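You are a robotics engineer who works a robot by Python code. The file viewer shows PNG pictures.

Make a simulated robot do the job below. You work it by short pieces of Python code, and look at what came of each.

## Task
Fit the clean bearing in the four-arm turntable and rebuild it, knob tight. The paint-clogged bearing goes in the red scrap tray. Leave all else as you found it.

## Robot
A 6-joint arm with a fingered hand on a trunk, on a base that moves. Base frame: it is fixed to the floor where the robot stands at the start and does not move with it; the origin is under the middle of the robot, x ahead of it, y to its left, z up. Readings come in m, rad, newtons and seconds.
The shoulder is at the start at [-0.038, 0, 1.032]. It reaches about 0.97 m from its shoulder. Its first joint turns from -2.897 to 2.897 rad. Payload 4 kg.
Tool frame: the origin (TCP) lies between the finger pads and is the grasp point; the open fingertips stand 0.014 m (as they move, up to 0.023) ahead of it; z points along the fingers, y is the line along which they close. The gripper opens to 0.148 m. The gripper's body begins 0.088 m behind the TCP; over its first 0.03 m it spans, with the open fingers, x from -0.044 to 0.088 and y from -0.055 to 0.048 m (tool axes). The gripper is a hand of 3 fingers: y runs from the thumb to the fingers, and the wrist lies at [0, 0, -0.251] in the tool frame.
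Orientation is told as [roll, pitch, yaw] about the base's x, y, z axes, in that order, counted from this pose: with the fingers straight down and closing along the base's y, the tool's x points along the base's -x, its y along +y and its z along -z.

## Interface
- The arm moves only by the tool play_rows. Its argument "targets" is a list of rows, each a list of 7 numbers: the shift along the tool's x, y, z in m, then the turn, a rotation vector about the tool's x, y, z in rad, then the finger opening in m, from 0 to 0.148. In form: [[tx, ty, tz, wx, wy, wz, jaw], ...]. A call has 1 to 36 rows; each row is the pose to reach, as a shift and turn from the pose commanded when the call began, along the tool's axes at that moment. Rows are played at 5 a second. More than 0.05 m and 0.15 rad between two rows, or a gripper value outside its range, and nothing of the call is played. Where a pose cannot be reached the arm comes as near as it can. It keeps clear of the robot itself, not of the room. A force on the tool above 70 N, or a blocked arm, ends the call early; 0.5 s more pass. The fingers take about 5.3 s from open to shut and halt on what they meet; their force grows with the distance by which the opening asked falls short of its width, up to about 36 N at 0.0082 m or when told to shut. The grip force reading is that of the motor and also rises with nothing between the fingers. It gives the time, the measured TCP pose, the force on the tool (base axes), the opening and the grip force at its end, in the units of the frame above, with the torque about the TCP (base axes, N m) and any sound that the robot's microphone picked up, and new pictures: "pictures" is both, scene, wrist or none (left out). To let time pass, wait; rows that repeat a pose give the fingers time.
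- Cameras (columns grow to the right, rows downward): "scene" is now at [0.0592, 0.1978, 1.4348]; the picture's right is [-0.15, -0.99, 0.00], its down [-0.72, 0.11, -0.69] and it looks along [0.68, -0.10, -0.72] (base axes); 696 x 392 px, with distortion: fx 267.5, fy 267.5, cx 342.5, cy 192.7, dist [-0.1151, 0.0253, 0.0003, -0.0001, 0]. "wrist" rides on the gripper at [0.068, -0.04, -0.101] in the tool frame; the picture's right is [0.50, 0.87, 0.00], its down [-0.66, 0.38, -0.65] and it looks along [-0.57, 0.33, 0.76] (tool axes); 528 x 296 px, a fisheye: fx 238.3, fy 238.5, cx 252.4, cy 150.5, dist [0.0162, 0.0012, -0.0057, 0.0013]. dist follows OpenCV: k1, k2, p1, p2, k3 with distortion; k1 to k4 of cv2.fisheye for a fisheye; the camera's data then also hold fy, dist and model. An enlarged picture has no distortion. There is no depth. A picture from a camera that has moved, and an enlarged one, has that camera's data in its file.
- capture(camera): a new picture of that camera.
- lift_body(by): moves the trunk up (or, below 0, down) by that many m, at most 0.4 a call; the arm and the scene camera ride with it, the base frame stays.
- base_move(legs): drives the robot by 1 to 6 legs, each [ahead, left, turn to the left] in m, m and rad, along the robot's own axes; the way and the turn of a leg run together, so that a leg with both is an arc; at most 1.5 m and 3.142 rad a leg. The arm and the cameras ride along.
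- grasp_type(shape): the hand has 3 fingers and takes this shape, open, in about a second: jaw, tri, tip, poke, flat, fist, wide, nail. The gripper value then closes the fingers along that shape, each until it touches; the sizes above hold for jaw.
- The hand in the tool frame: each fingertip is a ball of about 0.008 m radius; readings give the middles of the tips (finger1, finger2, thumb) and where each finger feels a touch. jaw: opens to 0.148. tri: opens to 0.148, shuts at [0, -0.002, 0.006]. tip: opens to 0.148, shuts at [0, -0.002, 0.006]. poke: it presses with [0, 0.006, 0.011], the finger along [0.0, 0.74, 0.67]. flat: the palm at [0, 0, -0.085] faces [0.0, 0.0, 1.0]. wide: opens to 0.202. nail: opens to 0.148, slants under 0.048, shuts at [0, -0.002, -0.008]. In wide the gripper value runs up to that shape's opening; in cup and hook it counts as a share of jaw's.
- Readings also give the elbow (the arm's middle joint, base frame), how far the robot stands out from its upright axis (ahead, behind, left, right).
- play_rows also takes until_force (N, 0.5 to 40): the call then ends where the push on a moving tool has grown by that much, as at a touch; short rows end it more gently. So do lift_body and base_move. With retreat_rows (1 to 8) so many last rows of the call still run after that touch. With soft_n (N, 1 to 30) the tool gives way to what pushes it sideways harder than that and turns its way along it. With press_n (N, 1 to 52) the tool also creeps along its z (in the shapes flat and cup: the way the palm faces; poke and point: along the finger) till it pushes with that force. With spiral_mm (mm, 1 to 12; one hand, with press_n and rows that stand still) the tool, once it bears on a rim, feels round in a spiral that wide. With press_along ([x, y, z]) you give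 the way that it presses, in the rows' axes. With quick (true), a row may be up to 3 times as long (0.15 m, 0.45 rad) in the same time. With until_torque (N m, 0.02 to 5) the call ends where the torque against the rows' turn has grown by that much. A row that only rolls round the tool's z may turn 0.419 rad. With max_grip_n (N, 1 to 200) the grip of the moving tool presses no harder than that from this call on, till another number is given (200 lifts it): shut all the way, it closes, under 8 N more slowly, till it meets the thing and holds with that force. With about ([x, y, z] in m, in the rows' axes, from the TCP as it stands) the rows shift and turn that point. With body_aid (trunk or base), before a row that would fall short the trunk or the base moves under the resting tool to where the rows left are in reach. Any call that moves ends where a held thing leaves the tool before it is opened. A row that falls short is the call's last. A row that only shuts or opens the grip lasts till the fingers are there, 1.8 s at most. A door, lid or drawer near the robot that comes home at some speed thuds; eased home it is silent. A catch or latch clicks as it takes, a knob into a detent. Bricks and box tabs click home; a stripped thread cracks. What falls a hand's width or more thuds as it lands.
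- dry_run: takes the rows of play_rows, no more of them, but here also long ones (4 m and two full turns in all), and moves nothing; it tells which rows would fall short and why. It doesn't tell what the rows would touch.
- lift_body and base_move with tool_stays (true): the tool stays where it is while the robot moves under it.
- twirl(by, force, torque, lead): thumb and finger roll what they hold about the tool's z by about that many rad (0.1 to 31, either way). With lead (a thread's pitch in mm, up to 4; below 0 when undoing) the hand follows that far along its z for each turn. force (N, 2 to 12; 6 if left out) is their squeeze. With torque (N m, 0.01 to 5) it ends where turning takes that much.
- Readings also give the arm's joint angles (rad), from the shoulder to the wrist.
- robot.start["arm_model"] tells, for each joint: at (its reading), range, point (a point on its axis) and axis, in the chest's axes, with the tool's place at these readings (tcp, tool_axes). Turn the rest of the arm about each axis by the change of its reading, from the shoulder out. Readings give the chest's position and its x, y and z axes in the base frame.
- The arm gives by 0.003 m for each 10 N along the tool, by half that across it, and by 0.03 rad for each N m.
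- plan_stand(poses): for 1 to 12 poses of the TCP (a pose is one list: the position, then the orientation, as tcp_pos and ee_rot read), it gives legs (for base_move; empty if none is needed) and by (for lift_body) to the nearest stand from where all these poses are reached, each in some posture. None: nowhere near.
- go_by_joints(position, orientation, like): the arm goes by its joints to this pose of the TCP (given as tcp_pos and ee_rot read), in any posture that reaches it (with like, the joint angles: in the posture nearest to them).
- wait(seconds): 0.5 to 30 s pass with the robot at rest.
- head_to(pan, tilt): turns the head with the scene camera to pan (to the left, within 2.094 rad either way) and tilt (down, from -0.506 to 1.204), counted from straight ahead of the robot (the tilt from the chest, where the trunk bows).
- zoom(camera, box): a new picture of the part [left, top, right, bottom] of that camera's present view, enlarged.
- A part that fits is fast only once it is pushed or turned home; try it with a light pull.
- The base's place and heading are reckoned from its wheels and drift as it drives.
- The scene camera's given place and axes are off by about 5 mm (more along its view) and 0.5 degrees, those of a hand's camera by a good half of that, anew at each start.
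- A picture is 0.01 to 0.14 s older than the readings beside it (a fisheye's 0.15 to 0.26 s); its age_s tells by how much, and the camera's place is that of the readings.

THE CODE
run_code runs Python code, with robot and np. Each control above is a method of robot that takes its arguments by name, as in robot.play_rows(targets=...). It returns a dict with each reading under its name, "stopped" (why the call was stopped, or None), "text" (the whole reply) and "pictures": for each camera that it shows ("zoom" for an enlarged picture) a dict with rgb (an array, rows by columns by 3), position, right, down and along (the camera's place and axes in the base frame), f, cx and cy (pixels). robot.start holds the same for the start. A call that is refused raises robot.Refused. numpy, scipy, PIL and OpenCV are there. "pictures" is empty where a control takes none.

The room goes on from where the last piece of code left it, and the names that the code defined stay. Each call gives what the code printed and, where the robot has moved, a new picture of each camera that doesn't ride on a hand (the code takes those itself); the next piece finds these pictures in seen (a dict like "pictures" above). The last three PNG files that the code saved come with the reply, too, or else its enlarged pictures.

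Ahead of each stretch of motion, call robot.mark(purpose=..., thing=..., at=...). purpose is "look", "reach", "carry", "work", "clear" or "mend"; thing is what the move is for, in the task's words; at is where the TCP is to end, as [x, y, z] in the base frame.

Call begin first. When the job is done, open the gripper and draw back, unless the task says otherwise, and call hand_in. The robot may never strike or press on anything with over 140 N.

Request:
begin()

```text
The code runs in /workdir/runs/start0.
time_s: 0.0
tcp_pos: [0.3494, -0.1895, 1.0757]
ee_rot: [0.0, -0.001, -0.001]
contact_force: [-0.5, -0.1, 0.6]
ft_torque: [-0.02, 0.0, -0.02]
width: 0.1481
gripper_force: 0.0
shape: jaw
fingertips: [[0.0714, 0.0402, 0.0055], [-0.0717, 0.0401, 0.0059], [0.0002, -0.0815, 0.0061]]
joint angles: [0.527, -0.019, 0.0, 1.74, 0.098, 1.26, -2.121]
elbow: [0.0588, -0.0178, 1.3934]
trunk travel left (down, up): [-0.183, 0.134]
robot x, y, heading: [0.0015, 0.0001, -0.001]
stands out: [0.432, 0.312, 0.346, 0.281]
chest position: [-0.0673, -0.0004, 1.037]
chest axes: [[0.9828, 0.0, -0.1849], [0.0, 1.0, 0.0], [0.1849, 0.0, 0.9828]]
head pan, tilt: [-0.148, 0.81]
at 0 s; pictures: scene
```

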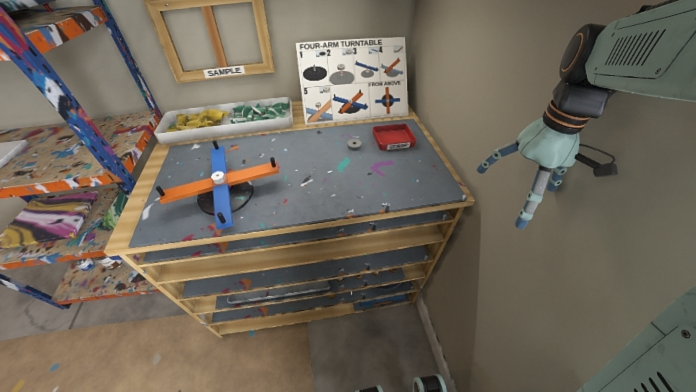

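```python
from PIL import Image
print(robot.start.keys())
print(robot.start['arm_model'])
def save(p,name):
    Image.fromarray(np.asarray(p['rgb']).astype(np.uint8)).save(name)
r=robot.zoom(camera='scene',box=[290,30,420,130]); save(r['pictures']['zoom'],'a.png'); print(r['text'])
r=robot.zoom(camera='scene',box=[150,130,290,240]); save(r['pictures']['zoom'],'b.png')
r=robot.zoom(camera='scene',box=[330,110,430,170]); save(r['pictures']['zoom'],'c.png')
print({k:v for k,v in r['pictures']['zoom'].items() if k!='rgb'})
print({k:v for k,v in robot.start['pictures']['scene'].items() if k!='rgb'})
```

```text
dict_keys(['stopped', 'text', 'time_s', 'tcp_pos', 'ee_rot', 'contact_force', 'ft_torque', 'width', 'gripper_force', 'shape', 'fingertips', 'joint angles', 'elbow', 'trunk travel left (down, up)', 'robot x, y, heading', 'stands out', 'chest position', 'chest axes', 'head pan, tilt', 'pictures', 'arm_model'])
{'at': [0.52726, -0.01937, 0.0, 1.74079, 0.09774, 1.2603, -2.12058], 'range': [[-2.86234, 2.86234], [-1.46608, 2.05949], [0.0, 0.0], [0.03491, 2.56563], [-2.86234, 2.86234], [-2.00713, 2.00713], [-3.00197, 3.00197]], 'point': [[0.03, 0.0, -0.1675], [0.03, 0.0, 0.0], [0.0281, 0.0011, 0.1123], [0.0566, -0.0155, 0.3751], [0.156, -0.0734, 0.3961], [0.3568, -0.1903, 0.3608], [0.3697, -0.1903, 0.292]], 'axis': [[0.0, 0.0, -1.0], [0.5031, 0.8642, 0.0], [0.0, 0.0, 0.0], [0.5031, 0.8642, 0.0], [0.8544, -0.4974, -0.1501], [0.5134, 0.8527, 0.0964], [0.1848, -0.0002, -0.9828]], 'slides': [False, False, False, False, False, False, False], 'tcp': [0.4031, -0.1903, 0.1144], 'tool_axes': [[-0.9828, -0.0002, -0.1848], [-0.0002, 1.0, -0.0002], [0.1848, -0.0002, -0.9828]]}
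3.59 times; it has an f, cx and cy of its own
{'position': array([0.0592, 0.1978, 1.4348]), 'right': array([-0.1475, -0.9891,  0.    ]), 'down': array([-0.7163,  0.1068, -0.6896]), 'along': array([ 0.682 , -0.1017, -0.7242]), 'f': 1680.8, 'cx': 106.1, 'cy': 532.1, 'age_s': 0.028}
{'position': array([0.0592, 0.1978, 1.4348]), 'right': array([-0.1475, -0.9891,  0.    ]), 'down': array([-0.7163,  0.1068, -0.6896]), 'along': array([ 0.682 , -0.1017, -0.7242]), 'f': 267.5, 'cx': 342.5, 'cy': 192.7, 'fy': 267.5, 'dist': array([-1.151e-01,  2.530e-02,  3.000e-04, -1.000e-04,  0.000e+00]), 'model': 'radial', 'age_s': 0.028}
at 0 s; pictures: a.png, b.png, c.png
```

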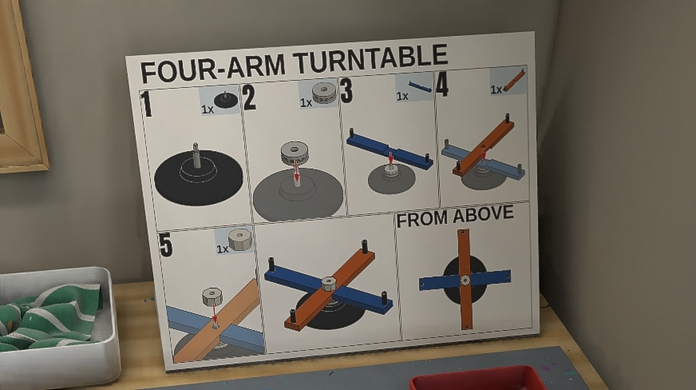

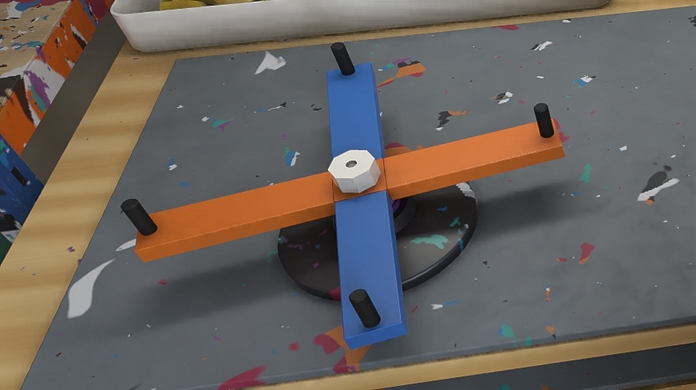

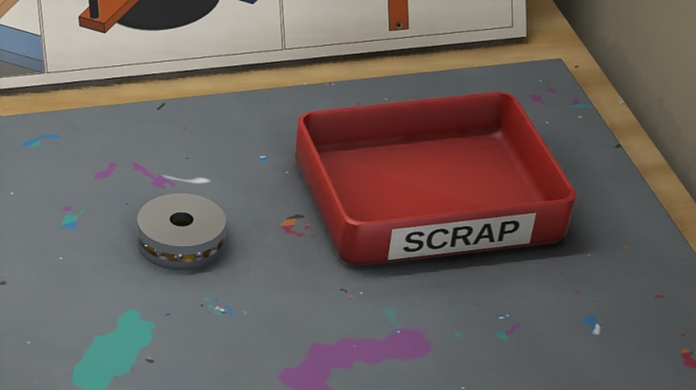

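```python
r=robot.zoom(camera='scene',box=[295,45,360,90]); save(r['pictures']['zoom'],'a.png'); print(r['text'])
r=robot.zoom(camera='scene',box=[350,42,412,88]); save(r['pictures']['zoom'],'b.png')
r=robot.zoom(camera='scene',box=[300,82,412,128]); save(r['pictures']['zoom'],'c.png')
```

```text
7.93 times; it has an f, cx and cy of its own
at 0 s; pictures: a.png, b.png, c.png
```

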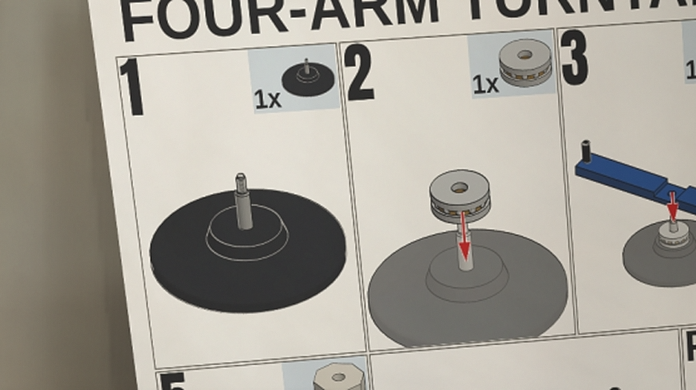

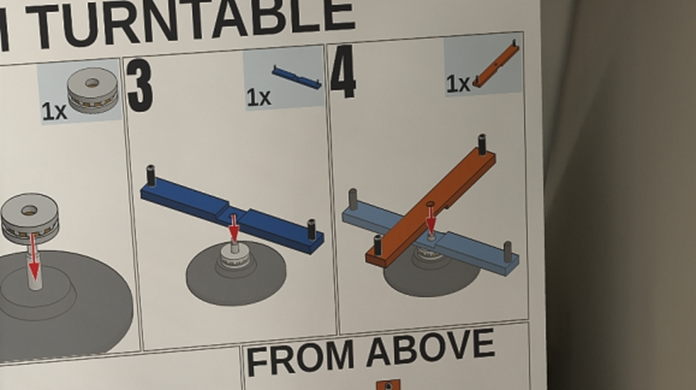

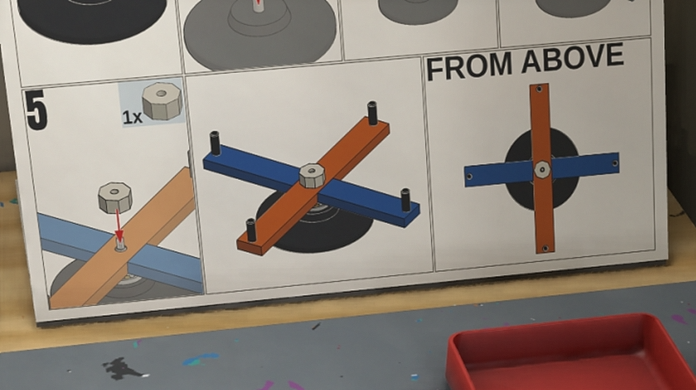

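```python
r=robot.zoom(camera='scene',box=[190,160,250,200]); save(r['pictures']['zoom'],'a.png'); print(r['text'])
r=robot.zoom(camera='scene',box=[335,130,375,158]); save(r['pictures']['zoom'],'b.png')
r=robot.capture(camera='wrist'); save(r['pictures']['wrist'],'c.png')
print({k:v for k,v in r['pictures']['wrist'].items() if k!='rgb'})
```

```text
9.35 times; it has an f, cx and cy of its own
{'position': array([ 0.2808, -0.2288,  1.176 ]), 'right': array([-5.007e-01,  8.656e-01,  5.000e-04]), 'down': array([0.655 , 0.3785, 0.6541]), 'along': array([ 0.566 ,  0.3279, -0.7565]), 'f': 238.3, 'cx': 252.4, 'cy': 150.5, 'fy': 238.5, 'dist': array([ 0.0162,  0.0012, -0.0057,  0.0013]), 'model': 'fisheye', 'age_s': 0.184}
at 0 s; pictures: a.png, b.png, c.png
```

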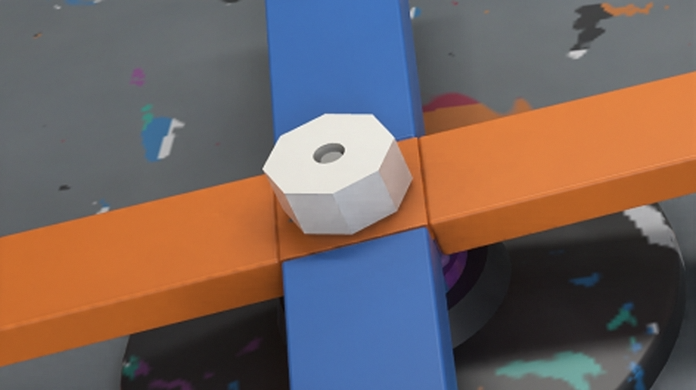

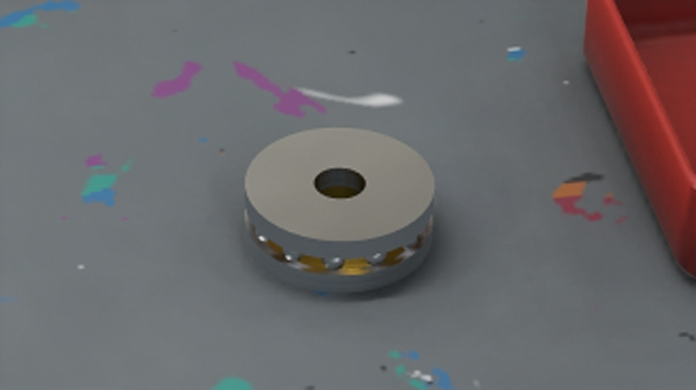

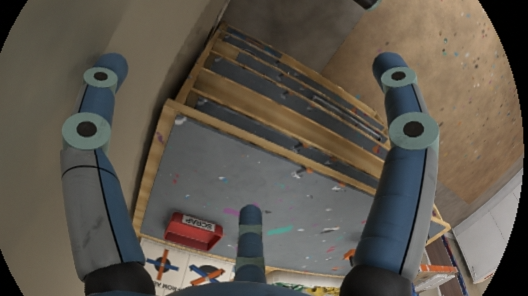

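```python
import cv2
from scipy.spatial.transform import Rotation as Rot
def camR(p): return np.array([p['right'],p['down'],p['along']],float).T
def Kof(p): return np.array([[p['f'],0,p['cx']],[0,p.get('fy',p['f']),p['cy']],[0,0,1]],float)
def ray(p,u,v):
    m=p.get('model'); pt=np.array([[[u,v]]],float)
    if m=='fisheye': n=cv2.fisheye.undistortPoints(pt,Kof(p),np.array(p['dist'],float))[0,0]
    elif m is not None and 'dist' in p: n=cv2.undistortPointsIter(pt,Kof(p),np.array(p['dist'],float),None,None,(cv2.TERM_CRITERIA_COUNT|cv2.TERM_CRITERIA_EPS,100,1e-9))[0,0]
    else: n=np.array([(u-p['cx'])/p['f'],(v-p['cy'])/p.get('fy',p['f'])])
    d=camR(p)@np.array([n[0],n[1],1.]); return np.array(p['position'],float),d/np.linalg.norm(d)
def atz(p,u,v,z):
    o,d=ray(p,u,v); return o+d*(z-o[2])/d[2]
def proj(p,X):
    X=np.atleast_2d(np.array(X,float)); c=(X-np.array(p['position']))@np.linalg.inv(camR(p)).T; m=p.get('model')
    if m=='fisheye': return cv2.fisheye.projectPoints(c[None],np.zeros(3),np.zeros(3),Kof(p),np.array(p['dist'],float))[0][0]
    if m is not None and 'dist' in p: return cv2.projectPoints(c,np.zeros(3),np.zeros(3),Kof(p),np.array(p['dist'],float))[0][:,0]
    return np.stack([p['f']*c[:,0]/c[:,2]+p['cx'],p.get('fy',p['f'])*c[:,1]/c[:,2]+p['cy']],1)
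def tri(*obs):
    A=np.zeros((3,3));b=np.zeros(3);rs=[ray(*o) for o in obs]
    for o,d in rs:
        M=np.eye(3)-np.outer(d,d);A+=M;b+=M@o
    X=np.linalg.solve(A,b); return X,[float(np.linalg.norm(np.cross(X-o,d))) for o,d in rs]
def zoom(cam,box,name=None):
    p=robot.zoom(camera=cam,box=[int(round(b)) for b in box])['pictures']['zoom']
    if name: save(p,name)
    return p
np.set_printoptions(precision=4,suppress=True)
S0=robot.start['pictures']['scene']
zs=zoom('scene',[320,110,440,190],'a.png')
zw=zoom('wrist',[150,170,310,270],'b.png')
zw2=zoom('wrist',[280,180,480,296],'c.png')
S0hub=zoom('scene',[190,160,250,200]); S0tt=zoom('scene',[150,130,290,240]); S0b=zoom('scene',[335,130,375,158])
```

```text
at 0 s; pictures: a.png, b.png, c.png
```

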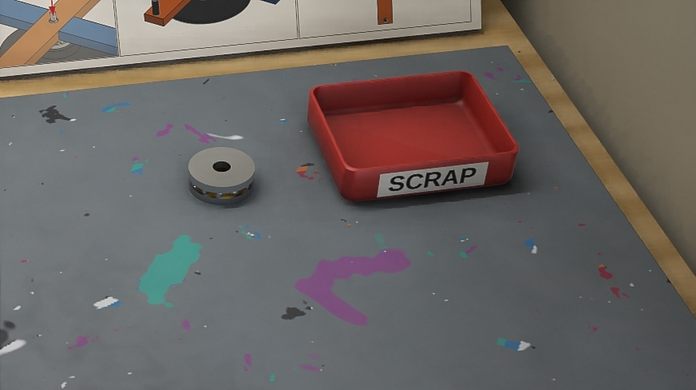

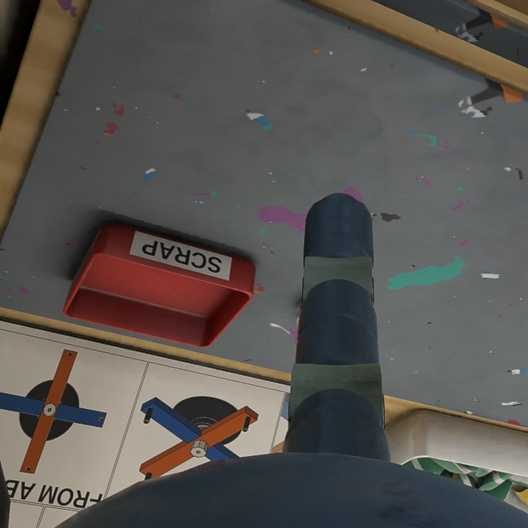

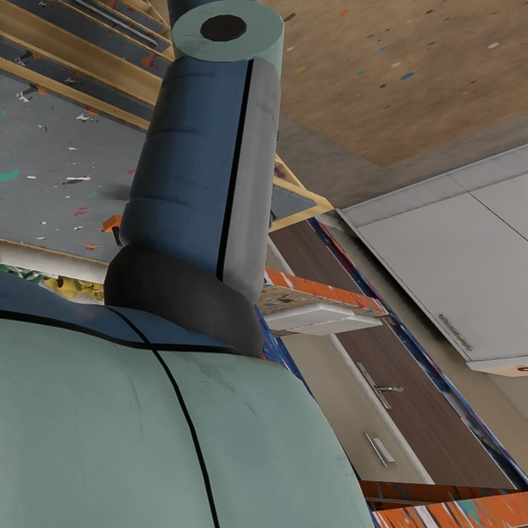

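```python
for a,b in [((292,313),(389,217)),((106,302),(490,276)),((532,247),(150,173)),((605,272),(110,128)),((523,345),(253,116)),((80,342),(519,173))]:
    print(tri((zs,*a),(zw,*b)))
```

```text
(array([0.6524, 0.0251, 0.8727]), [0.002781647912110163, 0.002781647912110281])
(array([0.681 , 0.1443, 0.873 ]), [0.002551387685151872, 0.0025513876851518923])
(array([ 0.6907, -0.1516,  0.8746]), [0.003521268998794137, 0.0035212689987943416])
(array([ 0.6576, -0.1908,  0.8752]), [0.003516959438186406, 0.0035169594381863306])
(array([ 0.5998, -0.1135,  0.8741]), [0.002748988786580284, 0.002748988786580132])
(array([0.6565, 0.1598, 0.8166]), [0.03596796804086508, 0.035967968040865037])
at 0 s; pictures: none, as the robot has not moved
```

```python
ZT=0.874
for n,uv in dict(fl=(106,252),fr=(474,202),br=(413,113),matfl=(130,246),matfr=(467,199),matbl=(170,146),matbr=(413,120)).items(): print(n,atz(S0,*uv,ZT))
print('tray',[atz(zs,*uv,ZT+0.03) for uv in [(310,88),(469,70),(519,150),(345,172)]])
print('tray bottom',[atz(zs,*uv,ZT) for uv in [(350,201),(511,183)]])
print('bearing',atz(S0b,340,183,ZT+.016),atz(S0b,245,183,ZT+.016),atz(S0b,435,183,ZT+.016),atz(S0b,340,239,ZT+.016),atz(S0b,340,292,ZT))
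print('base',[atz(S0tt,*uv,ZT+.008) for uv in [(278,245),(477,205),(345,297),(420,278)]])
for z in (0.91,0.92,0.93,0.94):
    print(z,'orange',[atz(S0tt,*uv,z) for uv in [(135,250),(563,147),(553,119)]],'blue',[atz(S0tt,*uv,z) for uv in [(344,337),(405,323),(327,71),(372,63)]], 'knob',atz(S0hub,329,153,z+0.018))
```

```text
fl [0.4686 0.7541 0.874 ]
fr [ 0.4949 -0.2502  0.874 ]
br [ 0.9958 -0.2376  0.874 ]
matfl [0.4799 0.6927 0.874 ]
matfr [ 0.5091 -0.2347  0.874 ]
matbl [0.9175 0.7147 0.874 ]
matbr [ 0.9426 -0.2188  0.874 ]
tray [array([ 0.8681, -0.034 ,  0.904 ]), array([ 0.8746, -0.161 ,  0.904 ]), array([ 0.7679, -0.1636,  0.904 ]), array([ 0.7606, -0.0343,  0.904 ])]
tray bottom [array([ 0.7658, -0.0424,  0.874 ]), array([ 0.7693, -0.1643,  0.874 ])]
bearing [0.7989 0.046  0.89  ] [0.8024 0.0698 0.89  ] [0.7953 0.0222 0.89  ] [0.7759 0.0502 0.89  ] [0.7752 0.0498 0.874 ]
base [array([0.6156, 0.5382, 0.882 ]), array([0.6394, 0.3768, 0.882 ]), array([0.5493, 0.4723, 0.882 ]), array([0.5608, 0.4157, 0.882 ])]
0.91 orange [array([0.5986, 0.6319, 0.91  ]), array([0.6729, 0.2981, 0.91  ]), array([0.7134, 0.3079, 0.91  ])] blue [array([0.486 , 0.4522, 0.91  ]), array([0.4925, 0.4101, 0.91  ]), array([0.8197, 0.5276, 0.91  ]), array([0.8267, 0.4864, 0.91  ])] knob [0.6568 0.4707 0.928 ]
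0.92 orange [array([0.5883, 0.6236, 0.92  ]), array([0.6612, 0.2962, 0.92  ]), array([0.701 , 0.3058, 0.92  ])] blue [array([0.4779, 0.4474, 0.92  ]), array([0.4843, 0.406 , 0.92  ]), array([0.8052, 0.5214, 0.92  ]), array([0.8121, 0.4809, 0.92  ])] knob [0.645  0.4653 0.938 ]
0.93 orange [array([0.578 , 0.6154, 0.93  ]), array([0.6495, 0.2943, 0.93  ]), array([0.6885, 0.3037, 0.93  ])] blue [array([0.4697, 0.4425, 0.93  ]), array([0.476, 0.402, 0.93 ]), array([0.7908, 0.5151, 0.93  ]), array([0.7975, 0.4754, 0.93  ])] knob [0.6332 0.4599 0.948 ]
0.94 orange [array([0.5677, 0.6071, 0.94  ]), array([0.6378, 0.2924, 0.94  ]), array([0.676 , 0.3016, 0.94  ])] blue [array([0.4616, 0.4377, 0.94  ]), array([0.4678, 0.398 , 0.94  ]), array([0.7763, 0.5088, 0.94  ]), array([0.7828, 0.4699, 0.94  ])] knob [0.6214 0.4545 0.958 ]
at 0 s; pictures: none, as the robot has not moved
```

```python
poses=[[0.63,0.458,0.90,0,0,0],[0.63,0.458,1.02,0,0,0],[0.80,0.046,0.885,0,0,0],[0.80,0.046,0.96,0,0,0],[0.815,-0.095,0.90,0,0,0],[0.815,-0.095,0.96,0,0,0]]
r=robot.plan_stand(poses=poses); print(r['text'])
r=robot.plan_stand(poses=poses[:4]); print(r['text'])
zb=zoom('scene',[200,230,500,392],'a.png')
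for uv in [(372,388),(430,378),(217,338),(418,303)]: print(atz(S0,*uv,0.0),atz(S0,*uv,0.15))
```

```text
legs: [[0.225, 0.075, 0.0]]
by: 0.1
legs: [[0.225, 0.075, 0.0]]
by: 0.1
[0.182  0.0442 0.    ] [0.1691 0.0603 0.15  ]
[ 0.1748 -0.2306  0.    ] [ 0.1627 -0.1858  0.15  ]
[0.4975 0.7764 0.    ] [0.4517 0.7159 0.15  ]
[ 0.5322 -0.2873  0.    ] [ 0.4827 -0.2366  0.15  ]
at 0 s; pictures: scene, a.png
```

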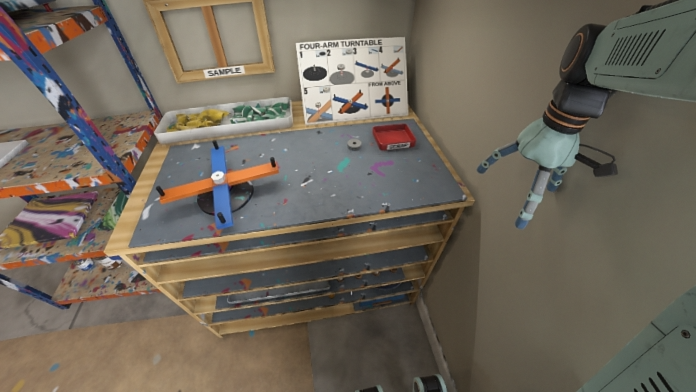

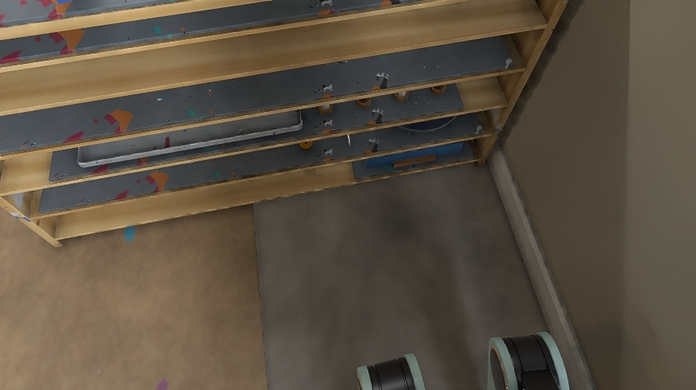

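```python
R0=np.diag([-1.,1,-1])
def Rof(rpy): return Rot.from_euler('xyz',rpy).as_matrix()@R0
def Ryaw(y): return Rof([0,0,y])
last=robot.start
def rel(p0,Ra,p,Rb,w):
    return list(map(float,np.r_[Ra.T@(np.array(p)-p0),Rot.from_matrix(Ra.T@Rb).as_rotvec(),w]))
def dry(ps,w=0.1):
    p0=np.array(last['tcp_pos']);Ra=Rof(last['ee_rot'])
    return robot.dry_run(targets=[rel(p0,Ra,p[:3],Ryaw(p[3]),w) for p in ps])['text']
P=[(0.63,0.458,1.02,0),(0.63,0.458,0.90,0),(0.645,0.393,0.92,-1.35),(0.645,0.393,1.0,-1.35),(0.60,0.0,0.88,-1.35),(0.69,0.47,1.0,0.22),(0.75,0.32,0.88,0.22),(0.80,0.046,0.96,0),(0.80,0.046,0.885,0),(0.815,-0.095,0.96,-0.5),(0.815,-0.095,0.89,-0.5)]
for bx,by in [(0.22,0.15),(0.22,0.22),(0.24,0.25),(0.24,0.30)]:
    print(bx,by,dry([(x-bx,y-by,z,a) for x,y,z,a in P]))
```

```text
0.22 0.15 every row is in reach
fingertips at the last pose, as now bent (base frame): [[0.553, -0.176, 0.884], [0.677, -0.244, 0.884], [0.556, -0.318, 0.884]]
0.22 0.22 would fall short: row 10 (row 10: the arm is stretched; short by 0.009 m and 0.035 rad; another posture of the arm reaches the last pose; with body_aid the robot looks for a place from which the rows are in reach)
fingertips at the last pose, as now bent (base frame): [[0.553, -0.246, 0.884], [0.677, -0.314, 0.884], [0.556, -0.388, 0.884]]
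0.24 0.25 would fall short: row 10 (row 10: the arm is stretched; short by 0.003 m and 0.0 rad; another posture of the arm reaches the last pose; with body_aid the robot looks for a place from which the rows are in reach)
fingertips at the last pose, as now bent (base frame): [[0.533, -0.276, 0.884], [0.657, -0.344, 0.884], [0.536, -0.418, 0.884]]
0.24 0.3 would fall short: row 10, 11 (row 10: the arm is stretched; short by 0.04 m and 0.122 rad; the last pose is in reach with the trunk moved by 0.1 m; with body_aid the robot looks for a place from which the rows are in reach)
fingertips at the last pose, as now bent (base frame): [[0.533, -0.326, 0.884], [0.657, -0.394, 0.884], [0.536, -0.468, 0.884]]
at 0 s; pictures: scene
```

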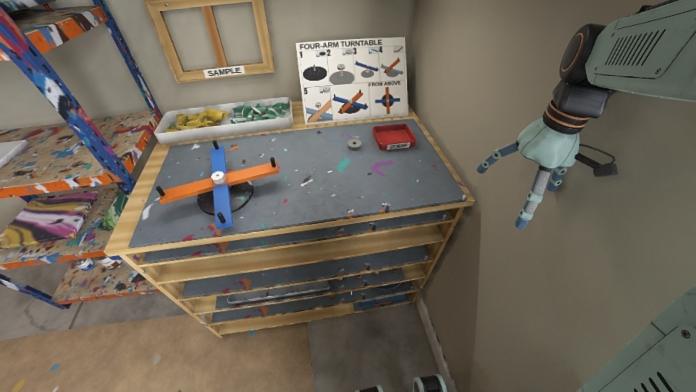

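```python
robot.mark(purpose='reach',thing='four-arm turntable',at=[0.589,0.03,1.076])
last=robot.base_move(legs=[[0.24,0.22,0.0]]); print(last['text'])
```

```text
time_s: 2.8
tcp_pos: [0.588, 0.0242, 1.0766]
ee_rot: [0.001, 0.0, -0.003]
contact_force: [-0.3, -0.3, -0.5]
ft_torque: [-0.01, 0.02, 0.0]
width: 0.1481
gripper_force: 0.1
shape: jaw
fingertips: [[0.0714, 0.0402, 0.0055], [-0.0717, 0.0401, 0.0059], [0.0002, -0.0815, 0.0061]]
joint angles: [0.527, -0.019, 0.0, 1.74, 0.098, 1.26, -2.121]
elbow: [0.2945, 0.1991, 1.3953]
trunk travel left (down, up): [-0.183, 0.134]
robot x, y, heading: [0.2353, 0.2165, -0.003]
stands out: [0.433, 0.312, 0.346, 0.281]
chest position: [0.1704, 0.2161, 1.0385]
chest axes: [[0.9827, -0.0042, -0.1851], [0.0042, 1.0, -0.0001], [0.1851, -0.0006, 0.9827]]
head pan, tilt: [-0.148, 0.81]
at 3 s; pictures: scene
```

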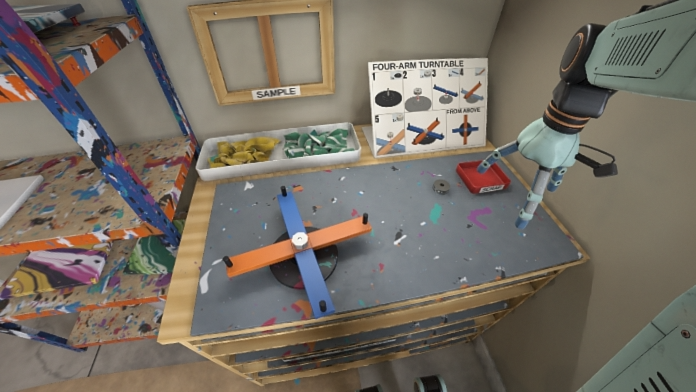

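```python
S1=seen['scene']
S1tt=zoom('scene',[210,180,390,325],'a.png')
S1hub=zoom('scene',[270,222,330,262],'b.png')
W1=robot.capture(camera='wrist')['pictures']['wrist']; save(W1,'c.png')
print({k:v for k,v in S1.items() if k!='rgb'})
```

```text
{'position': array([0.298 , 0.4143, 1.4348]), 'right': array([-0.1517, -0.9884,  0.0002]), 'down': array([-0.716 ,  0.1097, -0.6894]), 'along': array([ 0.6814, -0.1047, -0.7244]), 'f': 267.5, 'cx': 342.5, 'cy': 192.7, 'fy': 267.5, 'dist': array([-0.1151,  0.0253,  0.0003, -0.0001,  0.    ]), 'model': 'radial', 'age_s': 0.033}
at 3 s; pictures: a.png, b.png, c.png
```

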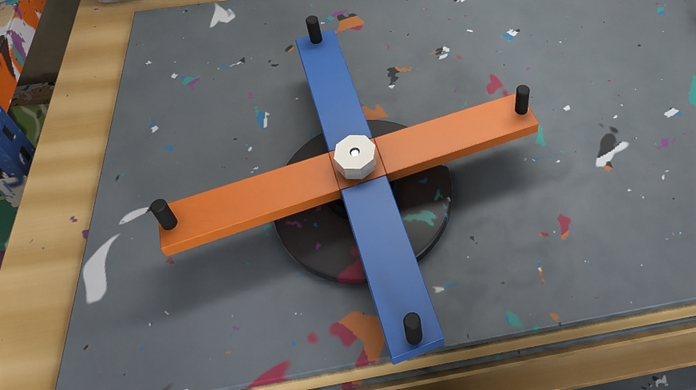

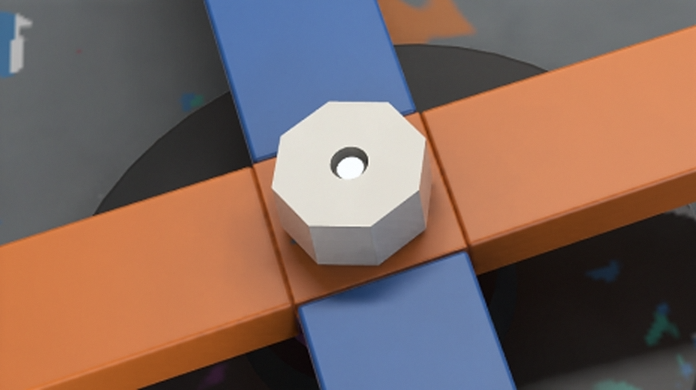

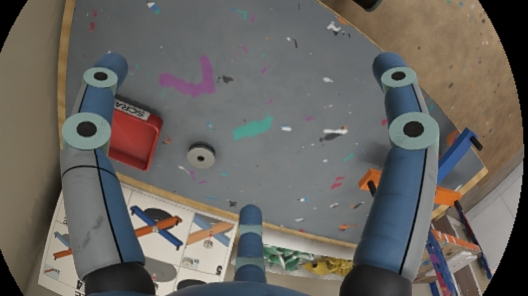

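```python
W1b=zoom('wrist',[171,126,231,186],'a.png')
W1t=zoom('wrist',[345,110,495,250],'b.png')
S1b=zoom('scene',[418,171,464,203],'c.png')
print('knob',tri((S0hub,329,153),(S1hub,349,163)))
print('blue near R',tri((S0tt,405,323),(S1tt,443,340)))
print('orange R near',tri((S0tt,563,147),(S1tt,538,123)))
print('orange L near',tri((S0tt,135,250),(S1tt,161,249)))
```

```text
knob (array([0.6287, 0.4567, 0.9529]), [0.001153544109871311, 0.0011535441098714857])
blue near R (array([0.4752, 0.4019, 0.9307]), [0.0003361049657663161, 0.00033610496576617877])
orange R near (array([0.6484, 0.2933, 0.9322]), [0.0011950280585591934, 0.0011950280585594339])
orange L near (array([0.5743, 0.6112, 0.9343]), [0.0009014090282765305, 0.000901409028276394])
at 3 s; pictures: a.png, b.png, c.png
```

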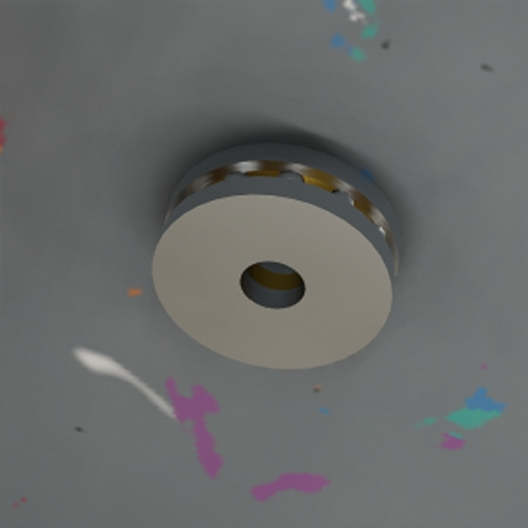

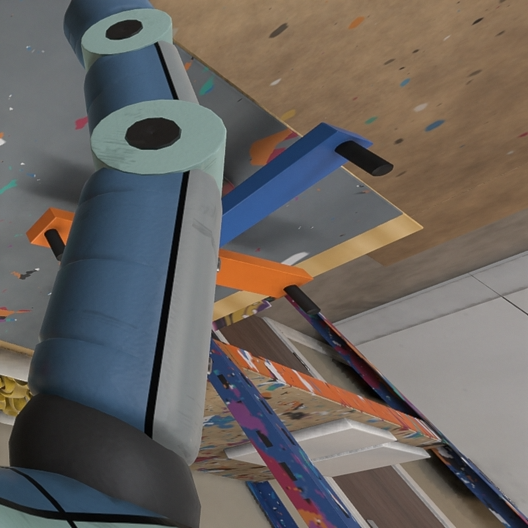

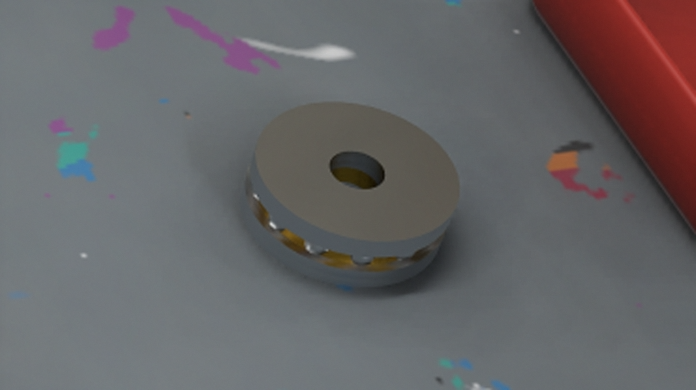

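```python
print('bearing',tri((W1b,272.5,285),(S1b,357,170)), tri((W1b,272.5,285),(S0b,340,183)))
print('spot',tri((W1b,135,292),(S1b,563,161)),tri((W1b,317,388),(S1b,187,113)),tri((W1b,325,410),(S1b,163,101)))
for z in (0.888,0.892):
    a=atz(W1b,152,270,z);b=atz(W1b,392,295,z);print(z,np.linalg.norm(a-b),np.linalg.norm(atz(W1b,240,282,z)-atz(W1b,305,288,z)))
oc=[(328,101),(388,102),(427,140),(419,193),(372,226),(310,225),(271,184),(281,133)]
K=np.array([atz(S1hub,*uv,0.952) for uv in oc]);c=K.mean(0);print(c,np.linalg.norm(K-c,axis=1),np.degrees(np.arctan2(*(K-c)[:,1::-1].T)))
for z in (0.936,0.934,0.932): print(z,atz(S1hub,317,264,z),K[5],atz(S1hub,379,264,z),K[4])
print('orange top/bottom',atz(S1hub,696,173,0.933),[atz(S1hub,696,203,z) for z in (0.923,0.921,0.919)])
print('blue',tri((S1tt,443,340),(W1t,337,129)),tri((S1tt,392,357),(W1t,375,143)))

cmd={'p':np.array(last['tcp_pos']),'R':Rof(last['ee_rot']),'w':0.148}
def sync():
    cmd['p']=np.array(last['tcp_pos']);cmd['R']=Rof(last['ee_rot'])
def brief(r):
    keep=[l for l in r['text'].split('\n') if not l.startswith(('elbow','trunk travel','robot x','stands out','chest','head pan','shape'))]
    print(' | '.join(keep))
def play(poses,**kw):
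    global last
    rows=[rel(cmd['p'],cmd['R'],p,Rb,w) for p,Rb,w in poses]
    last=robot.play_rows(targets=rows,**kw)
    cmd['w']=poses[-1][2]
    if last['stopped'] or 'press_n' in kw or 'soft_n' in kw: sync()
    else: cmd['p']=np.array(poses[-1][0],float);cmd['R']=poses[-1][1]
    brief(last); return last
def yaw_of(Rm): return Rot.from_matrix(Rm@R0).as_euler('xyz')[2]
def path(pts,yaw=None,w=None,step=0.04,dth=0.13,turn=(0,1),wr=(0,1),rad=0.03,Rend=None,nmin=2):
    # rounded polyline, eased at both ends; hand turn and opening are blended on the way
    P=[cmd['p']]+[np.array(p,float) for p in pts]; Q=[P[0]]
    for i in range(1,len(P)-1):
        a=P[i-1]-P[i];b=P[i+1]-P[i];la=np.linalg.norm(a);lb=np.linalg.norm(b)
        A=P[i]+a/la*min(rad,la/2);B=P[i]+b/lb*min(rad,lb/2)
        Q+=[(1-t)**2*A+2*t*(1-t)*P[i]+t*t*B for t in np.linspace(0,1,12)]
    Q.append(P[-1]);Q=np.array(Q);s=np.r_[0,np.cumsum(np.linalg.norm(np.diff(Q,axis=0),axis=1)+1e-9)]
    R1=Rend if Rend is not None else (cmd['R'] if yaw is None else Ryaw(yaw)); rv=Rot.from_matrix(cmd['R'].T@R1).as_rotvec(); w1=cmd['w'] if w is None else w
    for n in range(nmin,37):
        t=(np.arange(n)+.5)/n; v=np.minimum(1,np.minimum(t,1-t)/0.22+0.1); u=np.cumsum(v)/v.sum()
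        ps=np.array([np.interp(u*s[-1],s,Q[:,k]) for k in range(3)]).T
        f=np.clip((u-turn[0])/(turn[1]-turn[0]),0,1);g=np.clip((u-wr[0])/(wr[1]-wr[0]),0,1)
        if np.diff(np.r_[0,u]).max()*s[-1]<=step and np.diff(np.r_[0,f]).max()*np.linalg.norm(rv)<=dth: break
    return [(ps[i],cmd['R']@Rot.from_rotvec(rv*f[i]).as_matrix(),cmd['w']+(w1-cmd['w'])*g[i]) for i in range(n)]
def hold(n,w=None): return [(cmd['p'].copy(),cmd['R'].copy(),cmd['w'] if w is None else w)]*n
def zat(cam,X,half,name=None,asp=None):
    p=robot.capture(camera=cam)['pictures'][cam];u,v=proj(p,X)[0];H,Wd=p['rgb'].shape[:2]
    hv=half if cam=='wrist' else half*0.6
    return zoom(cam,[max(0,u-half),max(0,v-hv),min(Wd,u+half),min(H,v+hv)],name)
```

```text
bearing (array([0.7938, 0.0429, 0.8899]), [0.0027686274185759396, 0.002768627418576101]) (array([0.7945, 0.0448, 0.8895]), [0.0034646615425785155, 0.003464661542578523])
spot (array([0.7659, 0.0154, 0.9245]), [0.0032690926589048945, 0.0032690926589047584]) (array([0.8344, 0.0662, 0.8734]), [0.003208569080087546, 0.0032085690800876666]) (array([0.84  , 0.0704, 0.8732]), [0.0030226852082940563, 0.003022685208293686])
0.888 0.04730631188082357 0.01282767502928481
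0.892 0.04665064574248928 0.012649883275587148
[0.6305 0.4559 0.952 ] [0.018  0.0179 0.018  0.0183 0.018  0.0178 0.0179 0.0183] [  13.4466  -31.8892  -79.2246 -125.0788 -166.5364  148.4117  100.0613
   55.6844]
0.936 [0.6153 0.4657 0.936 ] [0.6153 0.4653 0.952 ] [0.6132 0.4519 0.936 ] [0.613  0.4517 0.952 ]
0.934 [0.6166 0.4659 0.934 ] [0.6153 0.4653 0.952 ] [0.6145 0.4521 0.934 ] [0.613  0.4517 0.952 ]
0.932 [0.6179 0.4661 0.932 ] [0.6153 0.4653 0.952 ] [0.6157 0.4522 0.932 ] [0.613  0.4517 0.952 ]
orange top/bottom [0.6283 0.3777 0.933 ] [array([0.6266, 0.3781, 0.923 ]), array([0.6279, 0.378 , 0.921 ]), array([0.6292, 0.3779, 0.919 ])]
blue (array([0.4764, 0.402 , 0.9259]), [0.00016995870449069194, 0.00016995870449081196]) (array([0.4687, 0.439 , 0.929 ]), [0.0007043616919146148, 0.0007043616919144484])
at 3 s; pictures: none, as the robot has not moved
```

```python
robot.mark(purpose='reach',thing='knob',at=[0.629,0.456,0.948])
last=robot.grasp_type(shape='tip'); brief(last)
play(path([[0.625,0.43,1.04],[0.629,0.456,1.0]],yaw=-0.969,w=0.07,step=0.048,turn=(0,0.95)),pictures='wrist')
W2=robot.capture(camera='wrist')['pictures']['wrist']; save(W2,'a.png')
W2k=zat('wrist',[0.629,0.456,0.95],50,'b.png')
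S2k=zat('scene',[0.629,0.456,0.97],50,'c.png')
```

```text
time_s: 3.7 | tcp_pos: [0.588, 0.0243, 1.0767] | ee_rot: [0.001, 0.0, -0.003] | contact_force: [0.8, -0.2, 0.5] | ft_torque: [0.01, 0.02, -0.03] | width: 0.1481 | gripper_force: 0.0 | fingertips: [[0.0714, 0.0402, 0.0055], [-0.0717, 0.0401, 0.0059], [0.0002, -0.0815, 0.0061]] | joint angles: [0.527, -0.019, 0.0, 1.74, 0.098, 1.26, -2.121]
time_s: 6.6 | tcp_pos: [0.6281, 0.4575, 0.9969] | ee_rot: [-0.005, -0.003, -0.972] | contact_force: [-0.1, -0.4, 0.4] | ft_torque: [-0.01, 0.0, 0.01] | width: 0.0673 | gripper_force: 0.0 | fingertips: [[0.0355, 0.0202, 0.007], [-0.0351, 0.0195, 0.0059], [-0.0002, -0.0421, 0.0065]] | joint angles: [-0.569, 0.197, 0.0, 1.681, -0.115, 1.114, 0.009] | joints allow a turn about the tool's z of: [2.967, -2.967]
at 7 s; pictures: scene, a.png, b.png, c.png
```

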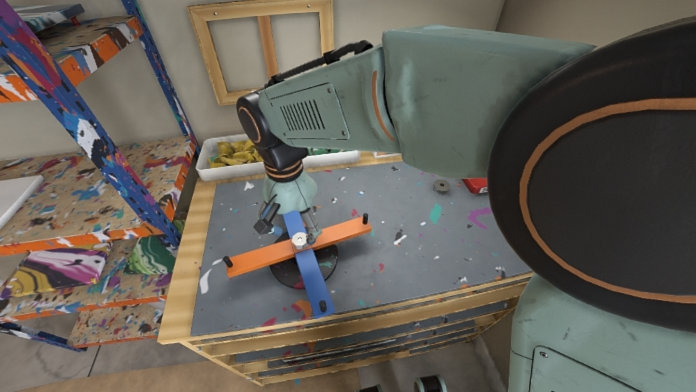

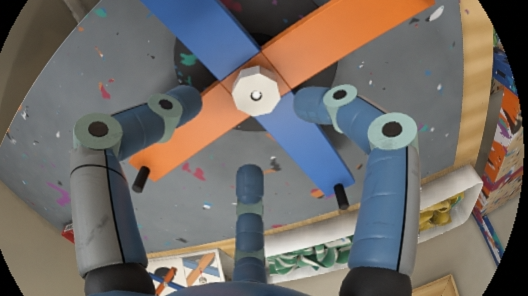

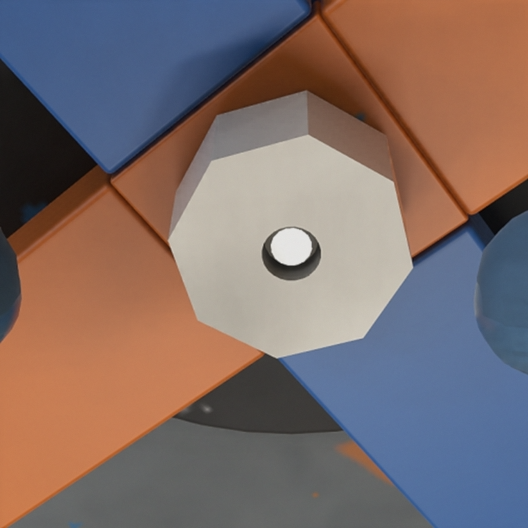

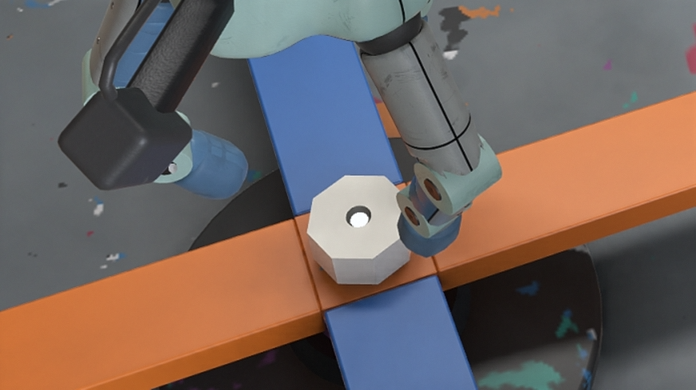

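```python
r=robot.capture(camera='wrist');print(r['text']);print(r.keys());print(r['pictures']['wrist']['position'],W2['position'])
W2k_=zat('wrist',[0.629,0.456,0.95],50,'b.png')
print(tri((W2k,291.5,253.5),(S2k,358.5,215.5)))
oc=[(308,135),(392,181),(412,266),(363,338),(277,358),(198,321),(168,241),(213,161)]
for z in (0.946,0.948,0.950,0.952):
    K=np.array([atz(W2k,*uv,z) for uv in oc]);c=K.mean(0);print(c,np.linalg.norm(K-c,axis=1).mean(),atz(W2k,291.5,253.5,z))
print('lap corners',tri((W2k,317,12),(S2k,322,310)),tri((W2k,469,214),(S2k,293,216)),tri((W2k,108,178),(S2k,439,276)))
print(S2k['position'],S1['position'])
```

```text
taken
dict_keys(['stopped', 'text', 'taken', 'pictures'])
[0.5556 0.4929 1.0985] [0.5556 0.4929 1.0985]
(array([0.6325, 0.4579, 0.9449]), [0.00299695039641242, 0.002996950396412474])
[0.6292 0.4599 0.946 ] 0.01768243168917743 [0.6291 0.46   0.946 ]
[0.6282 0.4603 0.948 ] 0.017450530945712812 [0.6281 0.4604 0.948 ]
[0.6272 0.4608 0.95  ] 0.017218630202248182 [0.6272 0.4608 0.95  ]
[0.6263 0.4612 0.952 ] 0.01698672945878358 [0.6262 0.4613 0.952 ]
lap corners (array([0.6057, 0.4734, 0.9334]), [0.0027140939309376814, 0.0027140939309377708]) (array([0.6432, 0.4822, 0.9342]), [0.0033013932718114042, 0.0033013932718113483]) (array([0.6174, 0.4332, 0.925 ]), [0.002733307450862483, 0.002733307450862746])
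[0.2979 0.4143 1.4348] [0.298  0.4143 1.4348]
at 7 s; pictures: b.png
```

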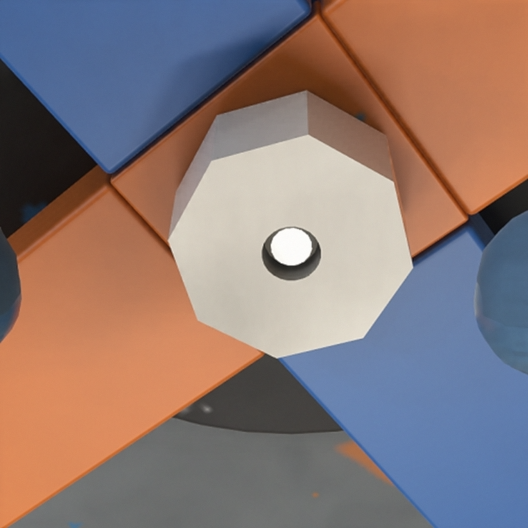

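```python
def tips(r=None):
    r=r or last
    return np.array(r['tcp_pos'])+np.array(r['fingertips'])@Rof(r['ee_rot']).T
def ball_outline(p,X,rad=0.008):
    d=X-np.array(p['position']);L=np.linalg.norm(d);d/=L;a=np.cross(d,[0,0,1.]);a/=np.linalg.norm(a);b=np.cross(d,a)
    t=np.linspace(0,2*np.pi,60);rr=rad/np.sqrt(1-(rad/L)**2)
    return X+rr*(np.outer(np.cos(t),a)+np.outer(np.sin(t),b))
def circle(c,rad,n=60):
    t=np.linspace(0,2*np.pi,n);return np.array(c)+rad*np.stack([np.cos(t),np.sin(t),0*t],1)
def draw(p,curves,col=(255,0,0),gain=1.0):
    im=np.ascontiguousarray(np.clip(np.asarray(p['rgb'])*gain,0,255).astype(np.uint8))
    for c in curves:
        uv=proj(p,c)
        if len(uv)==1: cv2.drawMarker(im,tuple(int(round(x)) for x in uv[0]),col,cv2.MARKER_CROSS,9,1)
        else: cv2.polylines(im,[np.round(np.clip(uv,-5000,5000)*16).astype(np.int32)],False,col,1,cv2.LINE_AA,4)
    return im
T=tips();ims=[];W2f=[];R2=last
for X in T:
    p=zat('wrist',X,42);W2f.append(p);ims.append(draw(p,[ball_outline(p,X),X],gain=1.4))
Image.fromarray(np.hstack(ims)).save('a.png')
ims=[];S2f=[]
for X in T[[0,2]]:
    p=zat('scene',X,25);S2f.append(p);ims.append(draw(p,[ball_outline(p,X),X]))
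Image.fromarray(np.hstack(ims)).save('b.png')
```

```text
at 7 s; pictures: a.png, b.png
```

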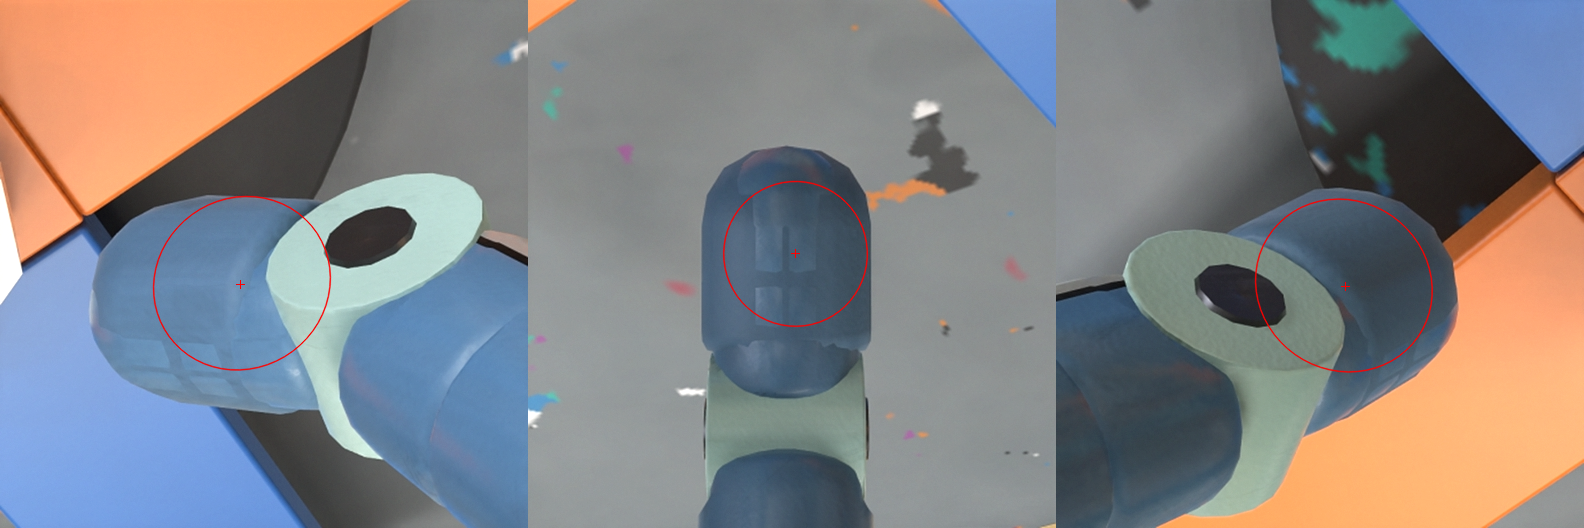

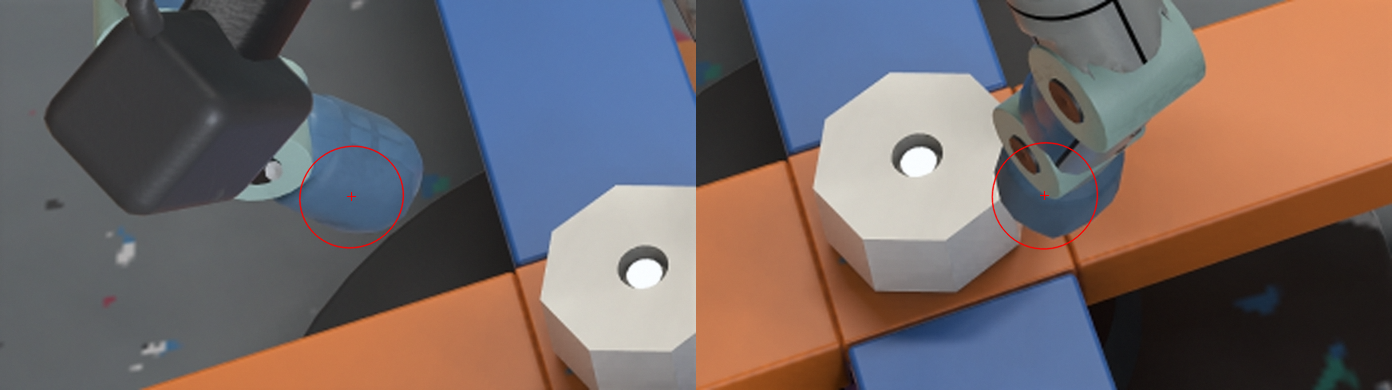

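```python
RES=0.0005;X0,X1,Y0,Y1=0.49,0.93,-0.22,0.70
gx=np.arange(X1,X0,-RES);gy=np.arange(Y1,Y0,-RES)
GX,GY=np.meshgrid(gx,gy,indexing='ij');ZO=0.873
G=np.stack([GX.ravel(),GY.ravel(),np.full(GX.size,ZO)],1)
def fproj(p,X):
    c=(X-np.array(p['position']))@np.linalg.inv(camR(p)).T;m=p.get('model');z=np.maximum(c[:,2],1e-6);x=c[:,0]/z;y=c[:,1]/z
    if m=='fisheye':
        r=np.hypot(x,y)+1e-12;t=np.arctan(r);k=p['dist'];td=t*(1+k[0]*t**2+k[1]*t**4+k[2]*t**6+k[3]*t**8);x=x*td/r;y=y*td/r
    elif m:
        k=p['dist'];r2=x*x+y*y;f=1+k[0]*r2+k[1]*r2*r2;x,y=x*f+2*k[2]*x*y+k[3]*(r2+2*x*x),y*f+k[2]*(r2+2*y*y)+2*k[3]*x*y
    u=p['f']*x+p['cx'];v=p.get('fy',p['f'])*y+p['cy'];u[c[:,2]<=0]=-99;return u,v
def ortho(ps):
    out=np.zeros(GX.shape+(3,),np.uint8)
    for p in ps:
        u,v=fproj(p,G);u=np.clip(u,-99,9999).reshape(GX.shape).astype(np.float32);v=np.clip(v,-99,9999).reshape(GX.shape).astype(np.float32)
        H,Wd=p['rgb'].shape[:2];m=(u>1)&(u<Wd-2)&(v>1)&(v<H-2)
        im=cv2.remap(np.asarray(p['rgb']).astype(np.uint8),u,v,cv2.INTER_LINEAR);out[m]=im[m]
    return out
def wtiles():
    ps=[robot.capture(camera='wrist')['pictures']['wrist']]
    for x in (20,140,260,380):
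        for y in (0,90,170): ps.append(zoom('wrist',[x,y,x+126,y+126]))
    return ps
St=[S1,S1tt,S1b]+[zoom('scene',[x,y,x+116,y+66]) for x in (190,290,385) for y in (180,230,280)]
OS=ortho(St)
VW={'W0':[zw2,zw],'S0':[S0,zs,S0tt,S0b],'W1':[W1,W1t,W1b],'W2':wtiles()}
OR={k:ortho(v) for k,v in VW.items()}
Image.fromarray(np.vstack([OS,OR['W2']])).resize((1100,1052)).save('a.png')
```

```text
at 7 s; pictures: a.png
```

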